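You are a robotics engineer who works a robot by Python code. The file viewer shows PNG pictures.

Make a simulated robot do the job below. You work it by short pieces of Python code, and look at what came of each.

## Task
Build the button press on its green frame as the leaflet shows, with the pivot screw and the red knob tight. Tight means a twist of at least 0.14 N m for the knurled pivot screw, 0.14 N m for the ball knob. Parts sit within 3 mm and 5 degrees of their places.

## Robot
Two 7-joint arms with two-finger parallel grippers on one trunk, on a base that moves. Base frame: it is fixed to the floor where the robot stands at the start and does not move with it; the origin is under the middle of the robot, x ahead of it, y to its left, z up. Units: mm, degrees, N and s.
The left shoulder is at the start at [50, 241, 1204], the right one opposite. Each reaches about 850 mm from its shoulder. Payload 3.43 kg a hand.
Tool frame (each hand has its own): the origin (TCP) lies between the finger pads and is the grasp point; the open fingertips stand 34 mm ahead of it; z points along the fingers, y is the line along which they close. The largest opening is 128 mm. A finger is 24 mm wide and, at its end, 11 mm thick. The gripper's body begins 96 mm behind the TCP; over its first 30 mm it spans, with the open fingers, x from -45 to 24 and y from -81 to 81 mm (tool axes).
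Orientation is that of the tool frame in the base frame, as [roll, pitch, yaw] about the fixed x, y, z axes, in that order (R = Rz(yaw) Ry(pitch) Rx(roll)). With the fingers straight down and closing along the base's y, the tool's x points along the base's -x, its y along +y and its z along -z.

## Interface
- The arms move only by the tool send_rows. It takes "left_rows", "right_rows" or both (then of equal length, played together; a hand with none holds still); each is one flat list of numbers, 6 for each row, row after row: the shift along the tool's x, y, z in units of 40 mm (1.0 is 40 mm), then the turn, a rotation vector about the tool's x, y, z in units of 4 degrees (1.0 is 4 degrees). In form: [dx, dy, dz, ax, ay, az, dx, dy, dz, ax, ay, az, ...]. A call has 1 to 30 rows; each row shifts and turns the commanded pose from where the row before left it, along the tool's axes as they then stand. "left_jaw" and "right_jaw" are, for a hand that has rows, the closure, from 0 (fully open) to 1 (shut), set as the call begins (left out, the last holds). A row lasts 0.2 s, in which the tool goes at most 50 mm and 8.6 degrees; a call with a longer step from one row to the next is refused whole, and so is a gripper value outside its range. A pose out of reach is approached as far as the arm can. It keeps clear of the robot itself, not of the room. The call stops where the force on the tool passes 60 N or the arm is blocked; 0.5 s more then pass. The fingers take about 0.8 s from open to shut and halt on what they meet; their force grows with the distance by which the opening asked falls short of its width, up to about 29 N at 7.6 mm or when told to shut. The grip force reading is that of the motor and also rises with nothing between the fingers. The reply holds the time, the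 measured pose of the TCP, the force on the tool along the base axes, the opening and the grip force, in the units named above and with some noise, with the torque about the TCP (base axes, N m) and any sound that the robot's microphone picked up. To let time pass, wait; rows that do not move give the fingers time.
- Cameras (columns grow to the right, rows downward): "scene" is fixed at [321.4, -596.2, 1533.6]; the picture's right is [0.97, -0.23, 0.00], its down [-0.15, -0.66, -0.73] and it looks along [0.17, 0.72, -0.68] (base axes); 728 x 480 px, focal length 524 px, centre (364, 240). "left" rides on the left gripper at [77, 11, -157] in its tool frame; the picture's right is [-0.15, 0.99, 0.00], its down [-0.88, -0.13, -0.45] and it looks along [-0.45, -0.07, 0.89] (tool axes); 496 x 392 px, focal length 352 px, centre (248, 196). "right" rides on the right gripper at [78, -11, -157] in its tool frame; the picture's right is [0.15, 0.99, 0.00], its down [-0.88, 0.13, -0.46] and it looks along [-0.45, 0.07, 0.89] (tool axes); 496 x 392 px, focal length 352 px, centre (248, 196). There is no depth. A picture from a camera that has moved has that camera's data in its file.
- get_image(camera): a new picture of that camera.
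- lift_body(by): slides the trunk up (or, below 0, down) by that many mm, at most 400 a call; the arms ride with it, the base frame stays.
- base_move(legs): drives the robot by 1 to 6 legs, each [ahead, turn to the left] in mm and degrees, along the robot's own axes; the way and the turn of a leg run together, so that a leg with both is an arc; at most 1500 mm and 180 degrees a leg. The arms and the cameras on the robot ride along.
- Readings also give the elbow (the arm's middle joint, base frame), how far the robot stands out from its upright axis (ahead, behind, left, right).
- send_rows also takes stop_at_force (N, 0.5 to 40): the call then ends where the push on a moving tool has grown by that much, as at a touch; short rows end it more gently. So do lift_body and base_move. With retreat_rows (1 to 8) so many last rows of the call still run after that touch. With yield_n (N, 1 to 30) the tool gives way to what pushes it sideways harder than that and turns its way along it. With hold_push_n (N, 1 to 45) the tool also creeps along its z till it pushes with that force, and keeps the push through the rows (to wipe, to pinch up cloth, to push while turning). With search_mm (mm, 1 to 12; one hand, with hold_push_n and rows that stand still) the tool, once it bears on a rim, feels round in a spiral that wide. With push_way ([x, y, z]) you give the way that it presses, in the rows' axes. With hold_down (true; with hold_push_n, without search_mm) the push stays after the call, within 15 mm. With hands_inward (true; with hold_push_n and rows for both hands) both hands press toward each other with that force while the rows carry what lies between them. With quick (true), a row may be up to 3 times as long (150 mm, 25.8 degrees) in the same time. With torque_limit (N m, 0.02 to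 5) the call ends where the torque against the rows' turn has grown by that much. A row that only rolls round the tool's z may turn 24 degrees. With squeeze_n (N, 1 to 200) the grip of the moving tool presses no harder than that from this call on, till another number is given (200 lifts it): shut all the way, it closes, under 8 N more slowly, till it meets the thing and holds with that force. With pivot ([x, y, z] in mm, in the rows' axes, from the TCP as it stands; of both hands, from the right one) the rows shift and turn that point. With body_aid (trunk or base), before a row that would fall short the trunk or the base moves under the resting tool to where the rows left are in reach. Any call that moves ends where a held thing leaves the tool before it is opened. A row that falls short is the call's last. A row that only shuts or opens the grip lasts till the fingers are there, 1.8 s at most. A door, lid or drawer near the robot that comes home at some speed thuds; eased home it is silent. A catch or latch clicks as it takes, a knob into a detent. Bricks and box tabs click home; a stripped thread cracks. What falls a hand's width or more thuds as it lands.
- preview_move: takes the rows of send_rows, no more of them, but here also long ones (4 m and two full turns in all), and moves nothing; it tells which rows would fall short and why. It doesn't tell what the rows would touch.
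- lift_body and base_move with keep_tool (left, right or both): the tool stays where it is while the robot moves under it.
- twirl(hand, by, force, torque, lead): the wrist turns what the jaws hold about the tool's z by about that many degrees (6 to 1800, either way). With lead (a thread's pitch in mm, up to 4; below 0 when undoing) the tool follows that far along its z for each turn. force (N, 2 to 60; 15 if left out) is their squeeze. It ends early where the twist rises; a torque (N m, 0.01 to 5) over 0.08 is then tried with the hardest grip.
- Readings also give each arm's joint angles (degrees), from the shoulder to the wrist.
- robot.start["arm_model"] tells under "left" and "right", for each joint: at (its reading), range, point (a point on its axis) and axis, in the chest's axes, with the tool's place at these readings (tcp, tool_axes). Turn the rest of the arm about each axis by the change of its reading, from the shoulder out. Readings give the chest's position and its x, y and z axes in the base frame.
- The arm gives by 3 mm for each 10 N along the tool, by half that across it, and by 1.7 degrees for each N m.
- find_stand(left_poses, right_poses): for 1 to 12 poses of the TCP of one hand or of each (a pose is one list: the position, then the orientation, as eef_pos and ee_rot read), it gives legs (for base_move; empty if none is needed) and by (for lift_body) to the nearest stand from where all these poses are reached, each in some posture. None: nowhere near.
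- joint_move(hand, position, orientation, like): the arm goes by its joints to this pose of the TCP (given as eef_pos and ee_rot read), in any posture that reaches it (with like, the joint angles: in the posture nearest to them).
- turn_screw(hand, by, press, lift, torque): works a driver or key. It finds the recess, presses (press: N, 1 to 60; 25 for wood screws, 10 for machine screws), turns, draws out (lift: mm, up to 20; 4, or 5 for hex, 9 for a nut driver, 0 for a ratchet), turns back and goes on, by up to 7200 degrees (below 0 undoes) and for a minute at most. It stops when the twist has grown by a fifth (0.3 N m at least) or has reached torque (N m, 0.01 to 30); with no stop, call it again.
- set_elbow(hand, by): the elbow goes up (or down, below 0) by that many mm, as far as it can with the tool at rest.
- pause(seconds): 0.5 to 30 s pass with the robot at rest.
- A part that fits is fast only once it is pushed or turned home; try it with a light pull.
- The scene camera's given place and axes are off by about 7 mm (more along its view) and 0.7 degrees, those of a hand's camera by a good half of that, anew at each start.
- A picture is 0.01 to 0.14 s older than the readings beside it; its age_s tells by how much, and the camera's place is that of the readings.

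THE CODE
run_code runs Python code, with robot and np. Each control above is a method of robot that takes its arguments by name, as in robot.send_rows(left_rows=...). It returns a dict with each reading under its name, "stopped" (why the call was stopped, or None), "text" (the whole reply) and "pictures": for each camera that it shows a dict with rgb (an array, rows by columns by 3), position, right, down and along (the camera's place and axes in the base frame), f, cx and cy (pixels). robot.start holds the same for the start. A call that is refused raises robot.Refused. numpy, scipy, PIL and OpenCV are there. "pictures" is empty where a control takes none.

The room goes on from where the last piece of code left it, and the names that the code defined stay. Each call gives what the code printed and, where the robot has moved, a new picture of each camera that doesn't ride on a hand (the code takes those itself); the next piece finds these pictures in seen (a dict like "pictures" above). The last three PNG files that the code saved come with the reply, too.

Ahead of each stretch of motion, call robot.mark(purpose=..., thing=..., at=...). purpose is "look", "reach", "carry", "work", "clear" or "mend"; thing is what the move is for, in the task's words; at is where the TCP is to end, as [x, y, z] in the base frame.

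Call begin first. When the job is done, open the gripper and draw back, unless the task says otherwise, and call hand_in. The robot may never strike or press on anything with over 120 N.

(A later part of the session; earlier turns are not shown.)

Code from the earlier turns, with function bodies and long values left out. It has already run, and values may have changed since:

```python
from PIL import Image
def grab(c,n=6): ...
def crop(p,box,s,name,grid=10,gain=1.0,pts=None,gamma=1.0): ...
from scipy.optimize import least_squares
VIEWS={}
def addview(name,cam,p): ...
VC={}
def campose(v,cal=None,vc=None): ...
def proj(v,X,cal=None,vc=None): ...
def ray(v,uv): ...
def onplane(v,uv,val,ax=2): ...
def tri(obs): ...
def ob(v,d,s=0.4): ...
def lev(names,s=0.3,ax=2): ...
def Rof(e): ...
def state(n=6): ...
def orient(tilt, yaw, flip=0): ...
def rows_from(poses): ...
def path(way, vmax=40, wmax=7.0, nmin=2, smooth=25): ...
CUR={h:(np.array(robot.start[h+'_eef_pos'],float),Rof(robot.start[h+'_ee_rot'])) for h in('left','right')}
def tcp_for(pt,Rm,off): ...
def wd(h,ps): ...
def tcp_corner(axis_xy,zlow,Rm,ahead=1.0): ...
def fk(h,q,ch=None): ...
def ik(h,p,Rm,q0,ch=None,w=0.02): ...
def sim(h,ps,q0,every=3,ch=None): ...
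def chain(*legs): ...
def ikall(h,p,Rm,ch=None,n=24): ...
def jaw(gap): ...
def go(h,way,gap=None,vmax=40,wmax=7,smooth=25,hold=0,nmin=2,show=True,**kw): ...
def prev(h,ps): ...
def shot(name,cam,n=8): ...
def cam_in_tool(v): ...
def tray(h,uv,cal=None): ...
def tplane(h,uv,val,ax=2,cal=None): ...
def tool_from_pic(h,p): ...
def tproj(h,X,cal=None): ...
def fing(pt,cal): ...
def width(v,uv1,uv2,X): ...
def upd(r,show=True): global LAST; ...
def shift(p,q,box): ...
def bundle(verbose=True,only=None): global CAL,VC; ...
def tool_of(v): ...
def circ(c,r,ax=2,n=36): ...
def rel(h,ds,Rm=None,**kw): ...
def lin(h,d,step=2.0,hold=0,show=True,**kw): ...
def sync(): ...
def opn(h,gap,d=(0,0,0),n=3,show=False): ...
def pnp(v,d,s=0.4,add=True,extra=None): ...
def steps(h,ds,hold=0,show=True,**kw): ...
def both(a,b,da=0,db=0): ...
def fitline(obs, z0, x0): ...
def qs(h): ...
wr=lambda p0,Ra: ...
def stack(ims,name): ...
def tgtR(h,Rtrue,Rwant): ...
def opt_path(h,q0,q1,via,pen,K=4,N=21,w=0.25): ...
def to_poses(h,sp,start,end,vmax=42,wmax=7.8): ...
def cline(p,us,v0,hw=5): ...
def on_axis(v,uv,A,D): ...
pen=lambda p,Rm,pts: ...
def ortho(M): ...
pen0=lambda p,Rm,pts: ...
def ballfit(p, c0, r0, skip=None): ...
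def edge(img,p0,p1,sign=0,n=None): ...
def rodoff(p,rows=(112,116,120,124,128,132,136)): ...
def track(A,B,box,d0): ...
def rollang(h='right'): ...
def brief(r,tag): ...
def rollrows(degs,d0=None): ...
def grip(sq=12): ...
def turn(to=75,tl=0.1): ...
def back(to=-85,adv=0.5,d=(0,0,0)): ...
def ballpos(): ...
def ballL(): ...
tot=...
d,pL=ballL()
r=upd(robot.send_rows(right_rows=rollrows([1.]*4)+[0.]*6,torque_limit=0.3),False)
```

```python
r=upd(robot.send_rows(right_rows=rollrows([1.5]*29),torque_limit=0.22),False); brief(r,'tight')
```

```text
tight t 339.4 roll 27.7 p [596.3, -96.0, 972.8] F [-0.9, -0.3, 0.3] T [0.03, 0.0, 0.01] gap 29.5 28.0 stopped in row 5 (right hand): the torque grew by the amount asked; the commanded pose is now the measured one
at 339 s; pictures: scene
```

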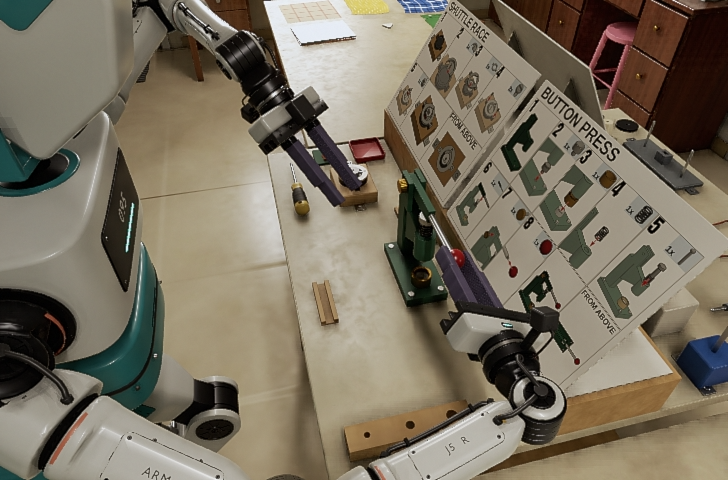

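```python
p0,R0_=CUR['right']
Pend=np.array([545,-205,1005.]); Rend=orient(80,75,180)
print(np.round(Rend,2))
wayC=[(p0+[0,-45,0],R0_),(Pend,Rend)]
ps=path([CUR['right']]+wayC,30,7,2,20)
prev('right',ps)
robot.mark(purpose='clear',thing='red knob',at=Pend.tolist())
r=upd(robot.send_rows(right_rows=[0.]*6,right_jaw=jaw(56)),False); brief(r,'open')
assert r['right_finger_gap']>42
r=go('right',wayC,vmax=30,smooth=20)
pR=shot('R41','right',12); pL=shot('L28','left',12); pS=shot('S12','scene',12)
crop(pR,(0,0,496,392),2,'a.png',grid=50,gamma=.8)
crop(pL,(200,0,496,260),3,'b.png',grid=50,gamma=.7)
crop(pS,(360,150,640,400),4,'c.png',grid=50,gamma=.7)
```

```text
[[ 0.04  0.97  0.25]
 [ 0.17 -0.26  0.95]
 [ 0.98  0.   -0.17]]
every row is in reach
open t 340.6 roll 27.7 p [596.3, -96.0, 972.8] F [-0.5, -0.4, 0.0] T [-0.01, 0.01, -0.01] gap 56.4 0.0 None
t 342.7 stopped None chest [0.7, 1.1, 1083.2] [1.1, -1.8, -0.1]
left [ 449.2    92.89 1028.8 ] [449.8, 93.0, 1028.8] [179.9, 45.1, 134.8] F [0.3, 0.0, 0.0] T [0.0, -0.01, -0.03] gap 39.6 0.0 q [ 129.   55. -109.  128.   93.  -47.   32.]
right [ 544.82 -205.84 1003.56] [544.1, -205.3, 1003.2] [-177.7, -80.2, 72.6] F [-0.2, -0.7, -0.2] T [0.0, -0.01, 0.04] gap 56.4 0.0 q [ 52.  58. -42.  85. -38.  62. -70.]
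["right joints allow a turn about the tool's z of: [280.0, -110.0]"]
err [-0.18 -0.84 -1.44] [ 0.37  0.3  -0.21]
at 343 s; pictures: scene, a.png, b.png, c.png
```

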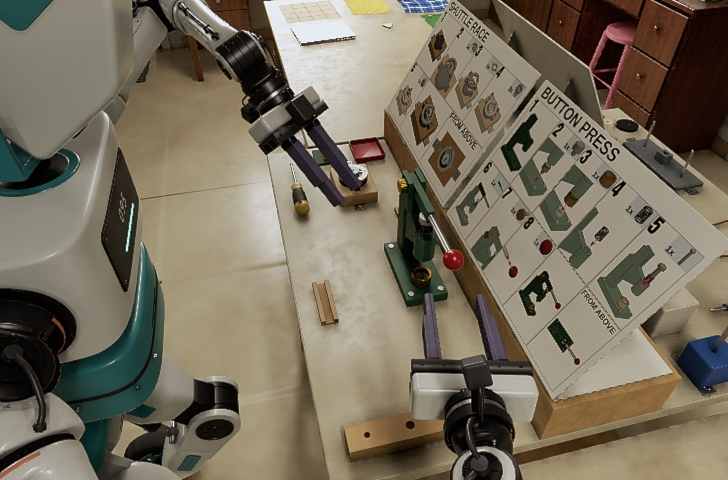

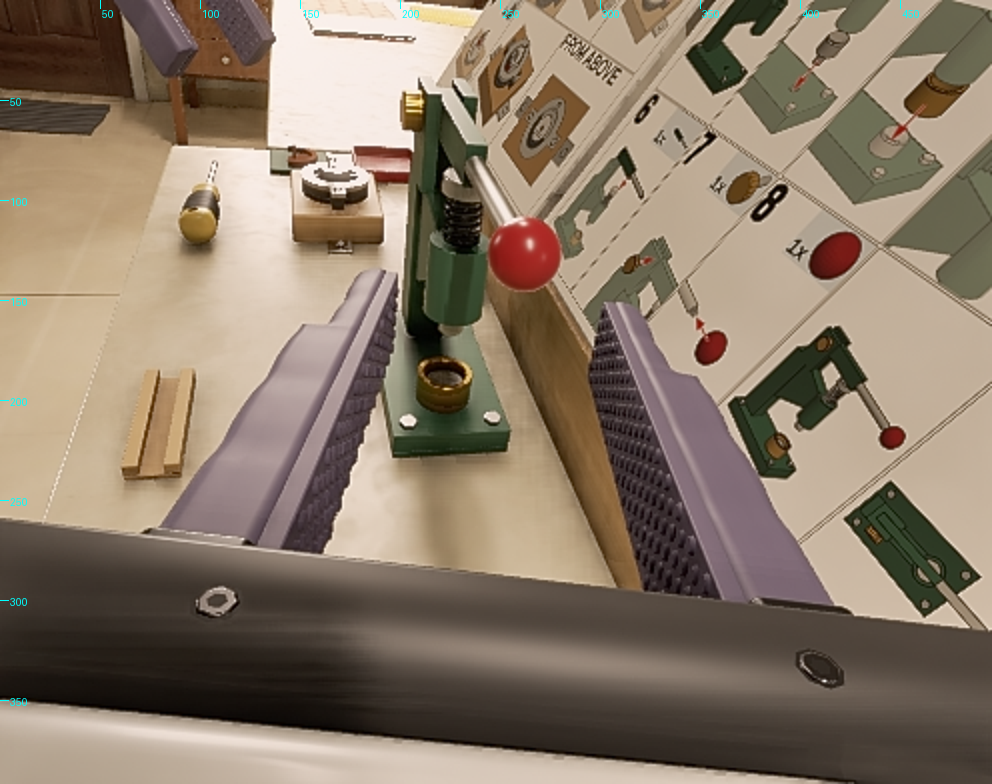

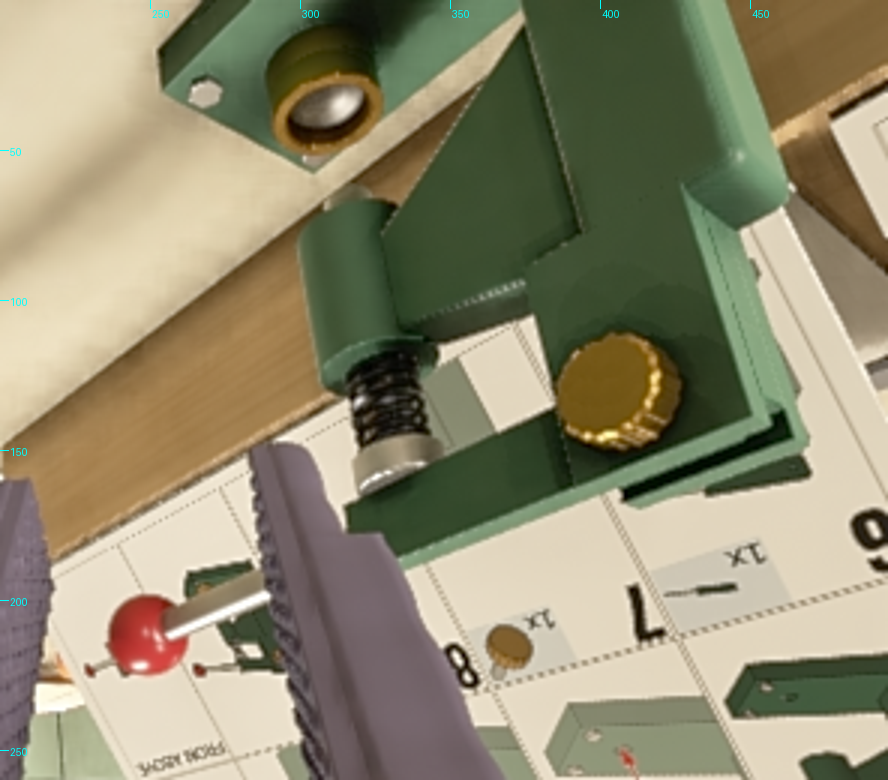

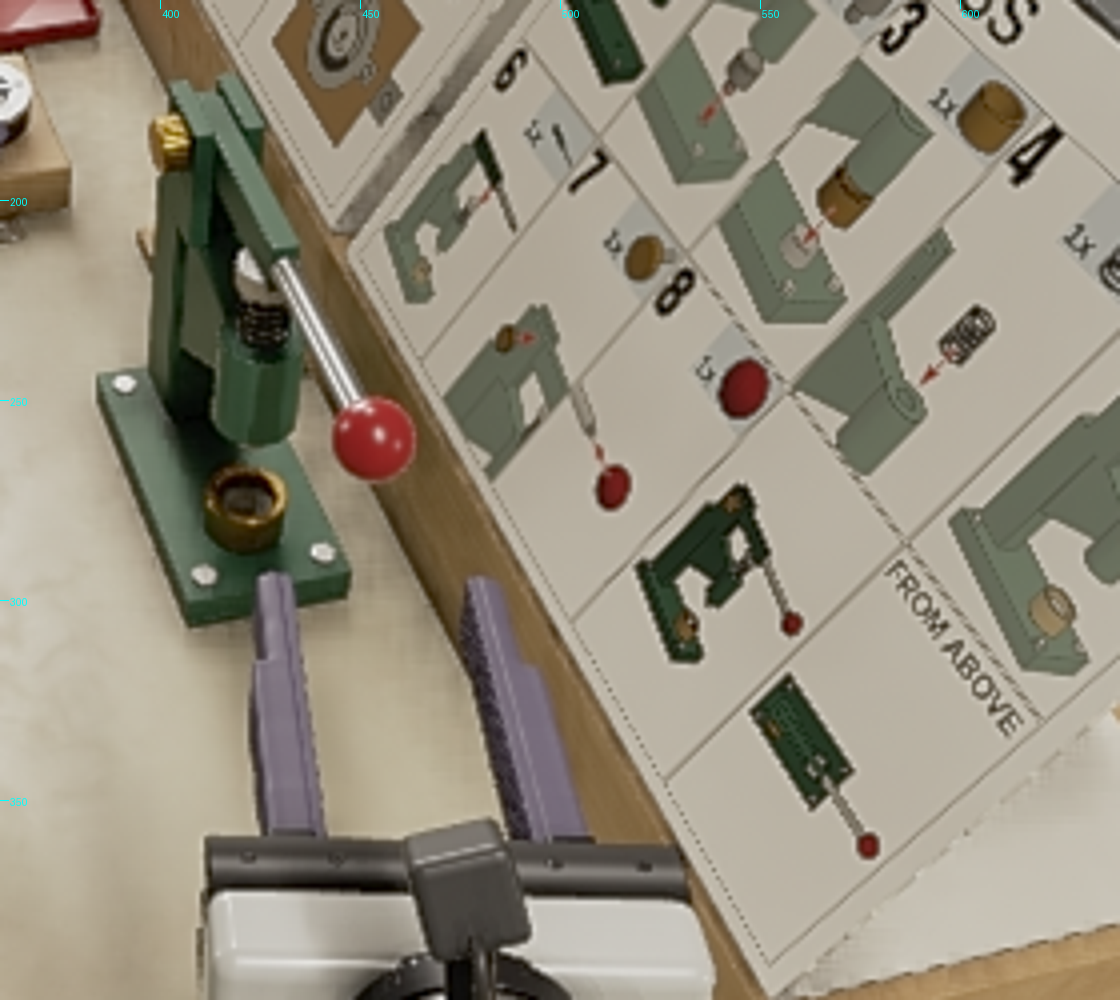

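```python
VC['L28']=VC['L21']
def redfit(p,c,r0,angs):
    f=p['f32'];red=(f[...,0]-f[...,1])/(f[...,0]+f[...,1]+20)
    E=np.array([edge(red,(c[0]+(r0-3.5)*np.cos(a),c[1]+(r0-3.5)*np.sin(a)),(c[0]+(r0+3.5)*np.cos(a),c[1]+(r0+3.5)*np.sin(a)),-1) for a in np.radians(angs)])
    return least_squares(lambda x:np.hypot(E[:,0]-x[0],E[:,1]-x[1])-x[2],[c[0],c[1],r0],loss='cauchy',f_scale=.3).x
bl=redfit(pL,(249.7,211.5),13.5,np.r_[10:300:6]);br=redfit(pR,(262.3,126.7),18,np.r_[0:360:6])
print(bl,br,onplane('L28',bl[:2],595.3,0),onplane('R41',br[:2],595.3,0))
crop(pL,(226,184,288,238),14,'a.png',grid=5,gamma=.9)
a=VIEWS['S0']['p']['rgb'];b=pS['rgb']
Image.fromarray(np.vstack([a,b])).save('b.png')
crop(pR,(180,30,300,235),5,'c.png',grid=10,gamma=.7)
```

```text
[249.47 211.97  13.07] [262.36 126.97  17.93] [595.3  -78.34 972.73] [595.3  -73.22 970.72]
at 343 s; pictures: a.png, b.png, c.png
```

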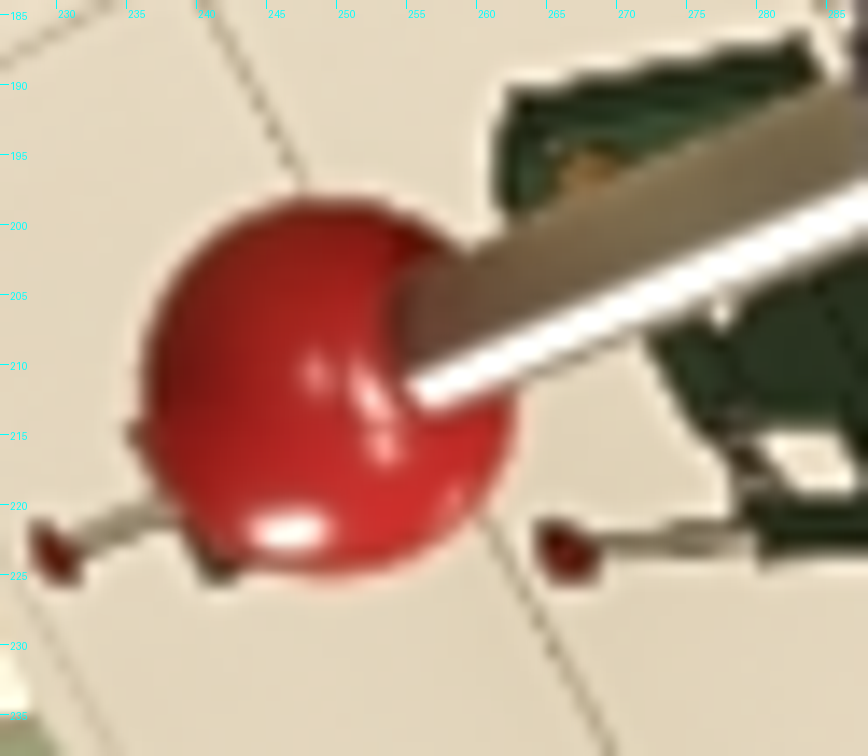

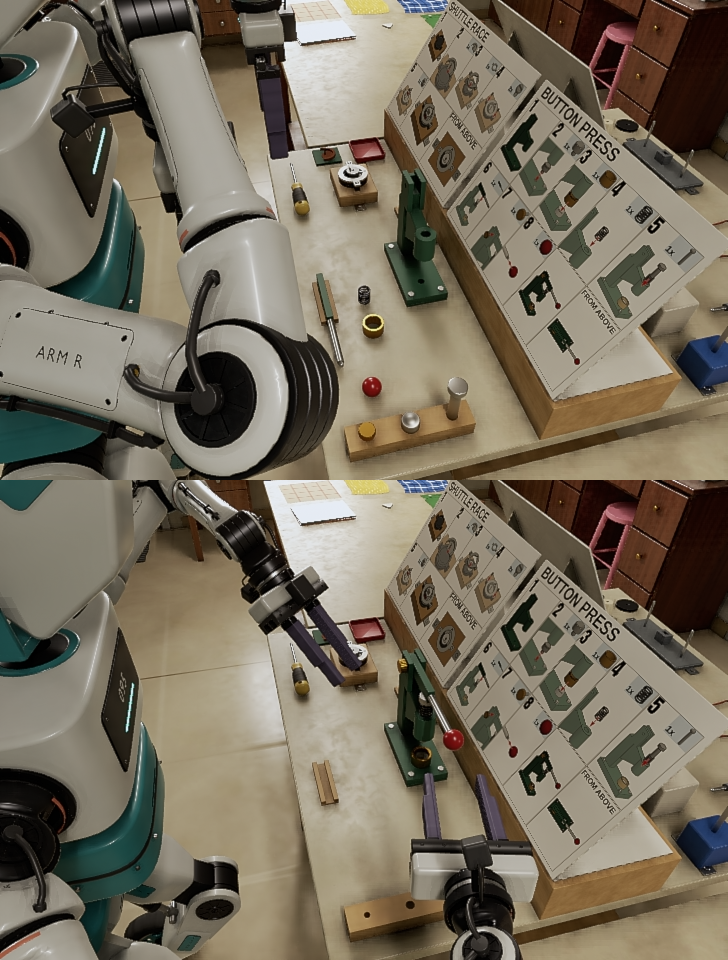

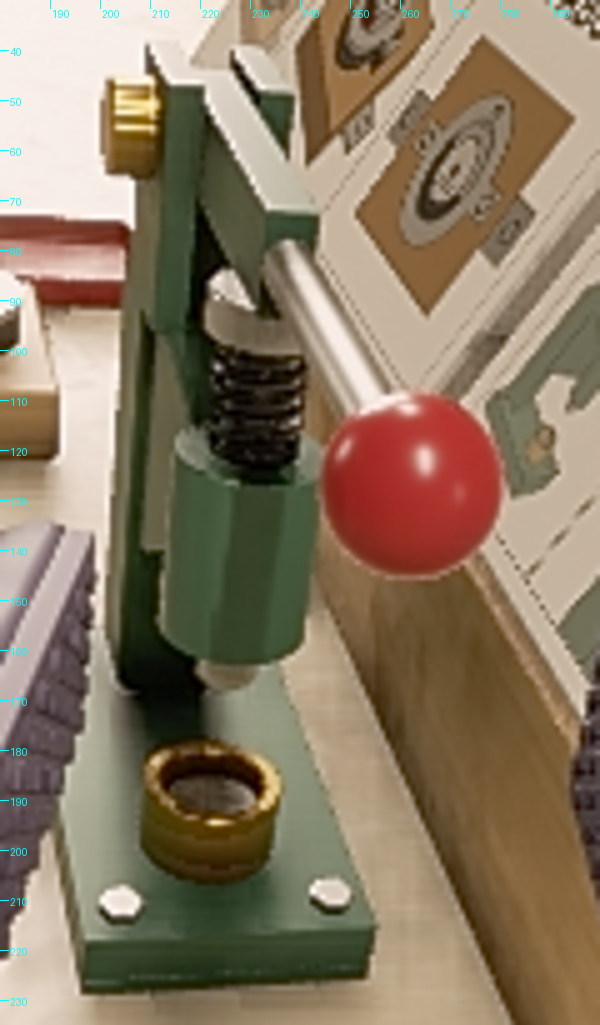

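Request:
hand_in()

```text
Handed in.
```

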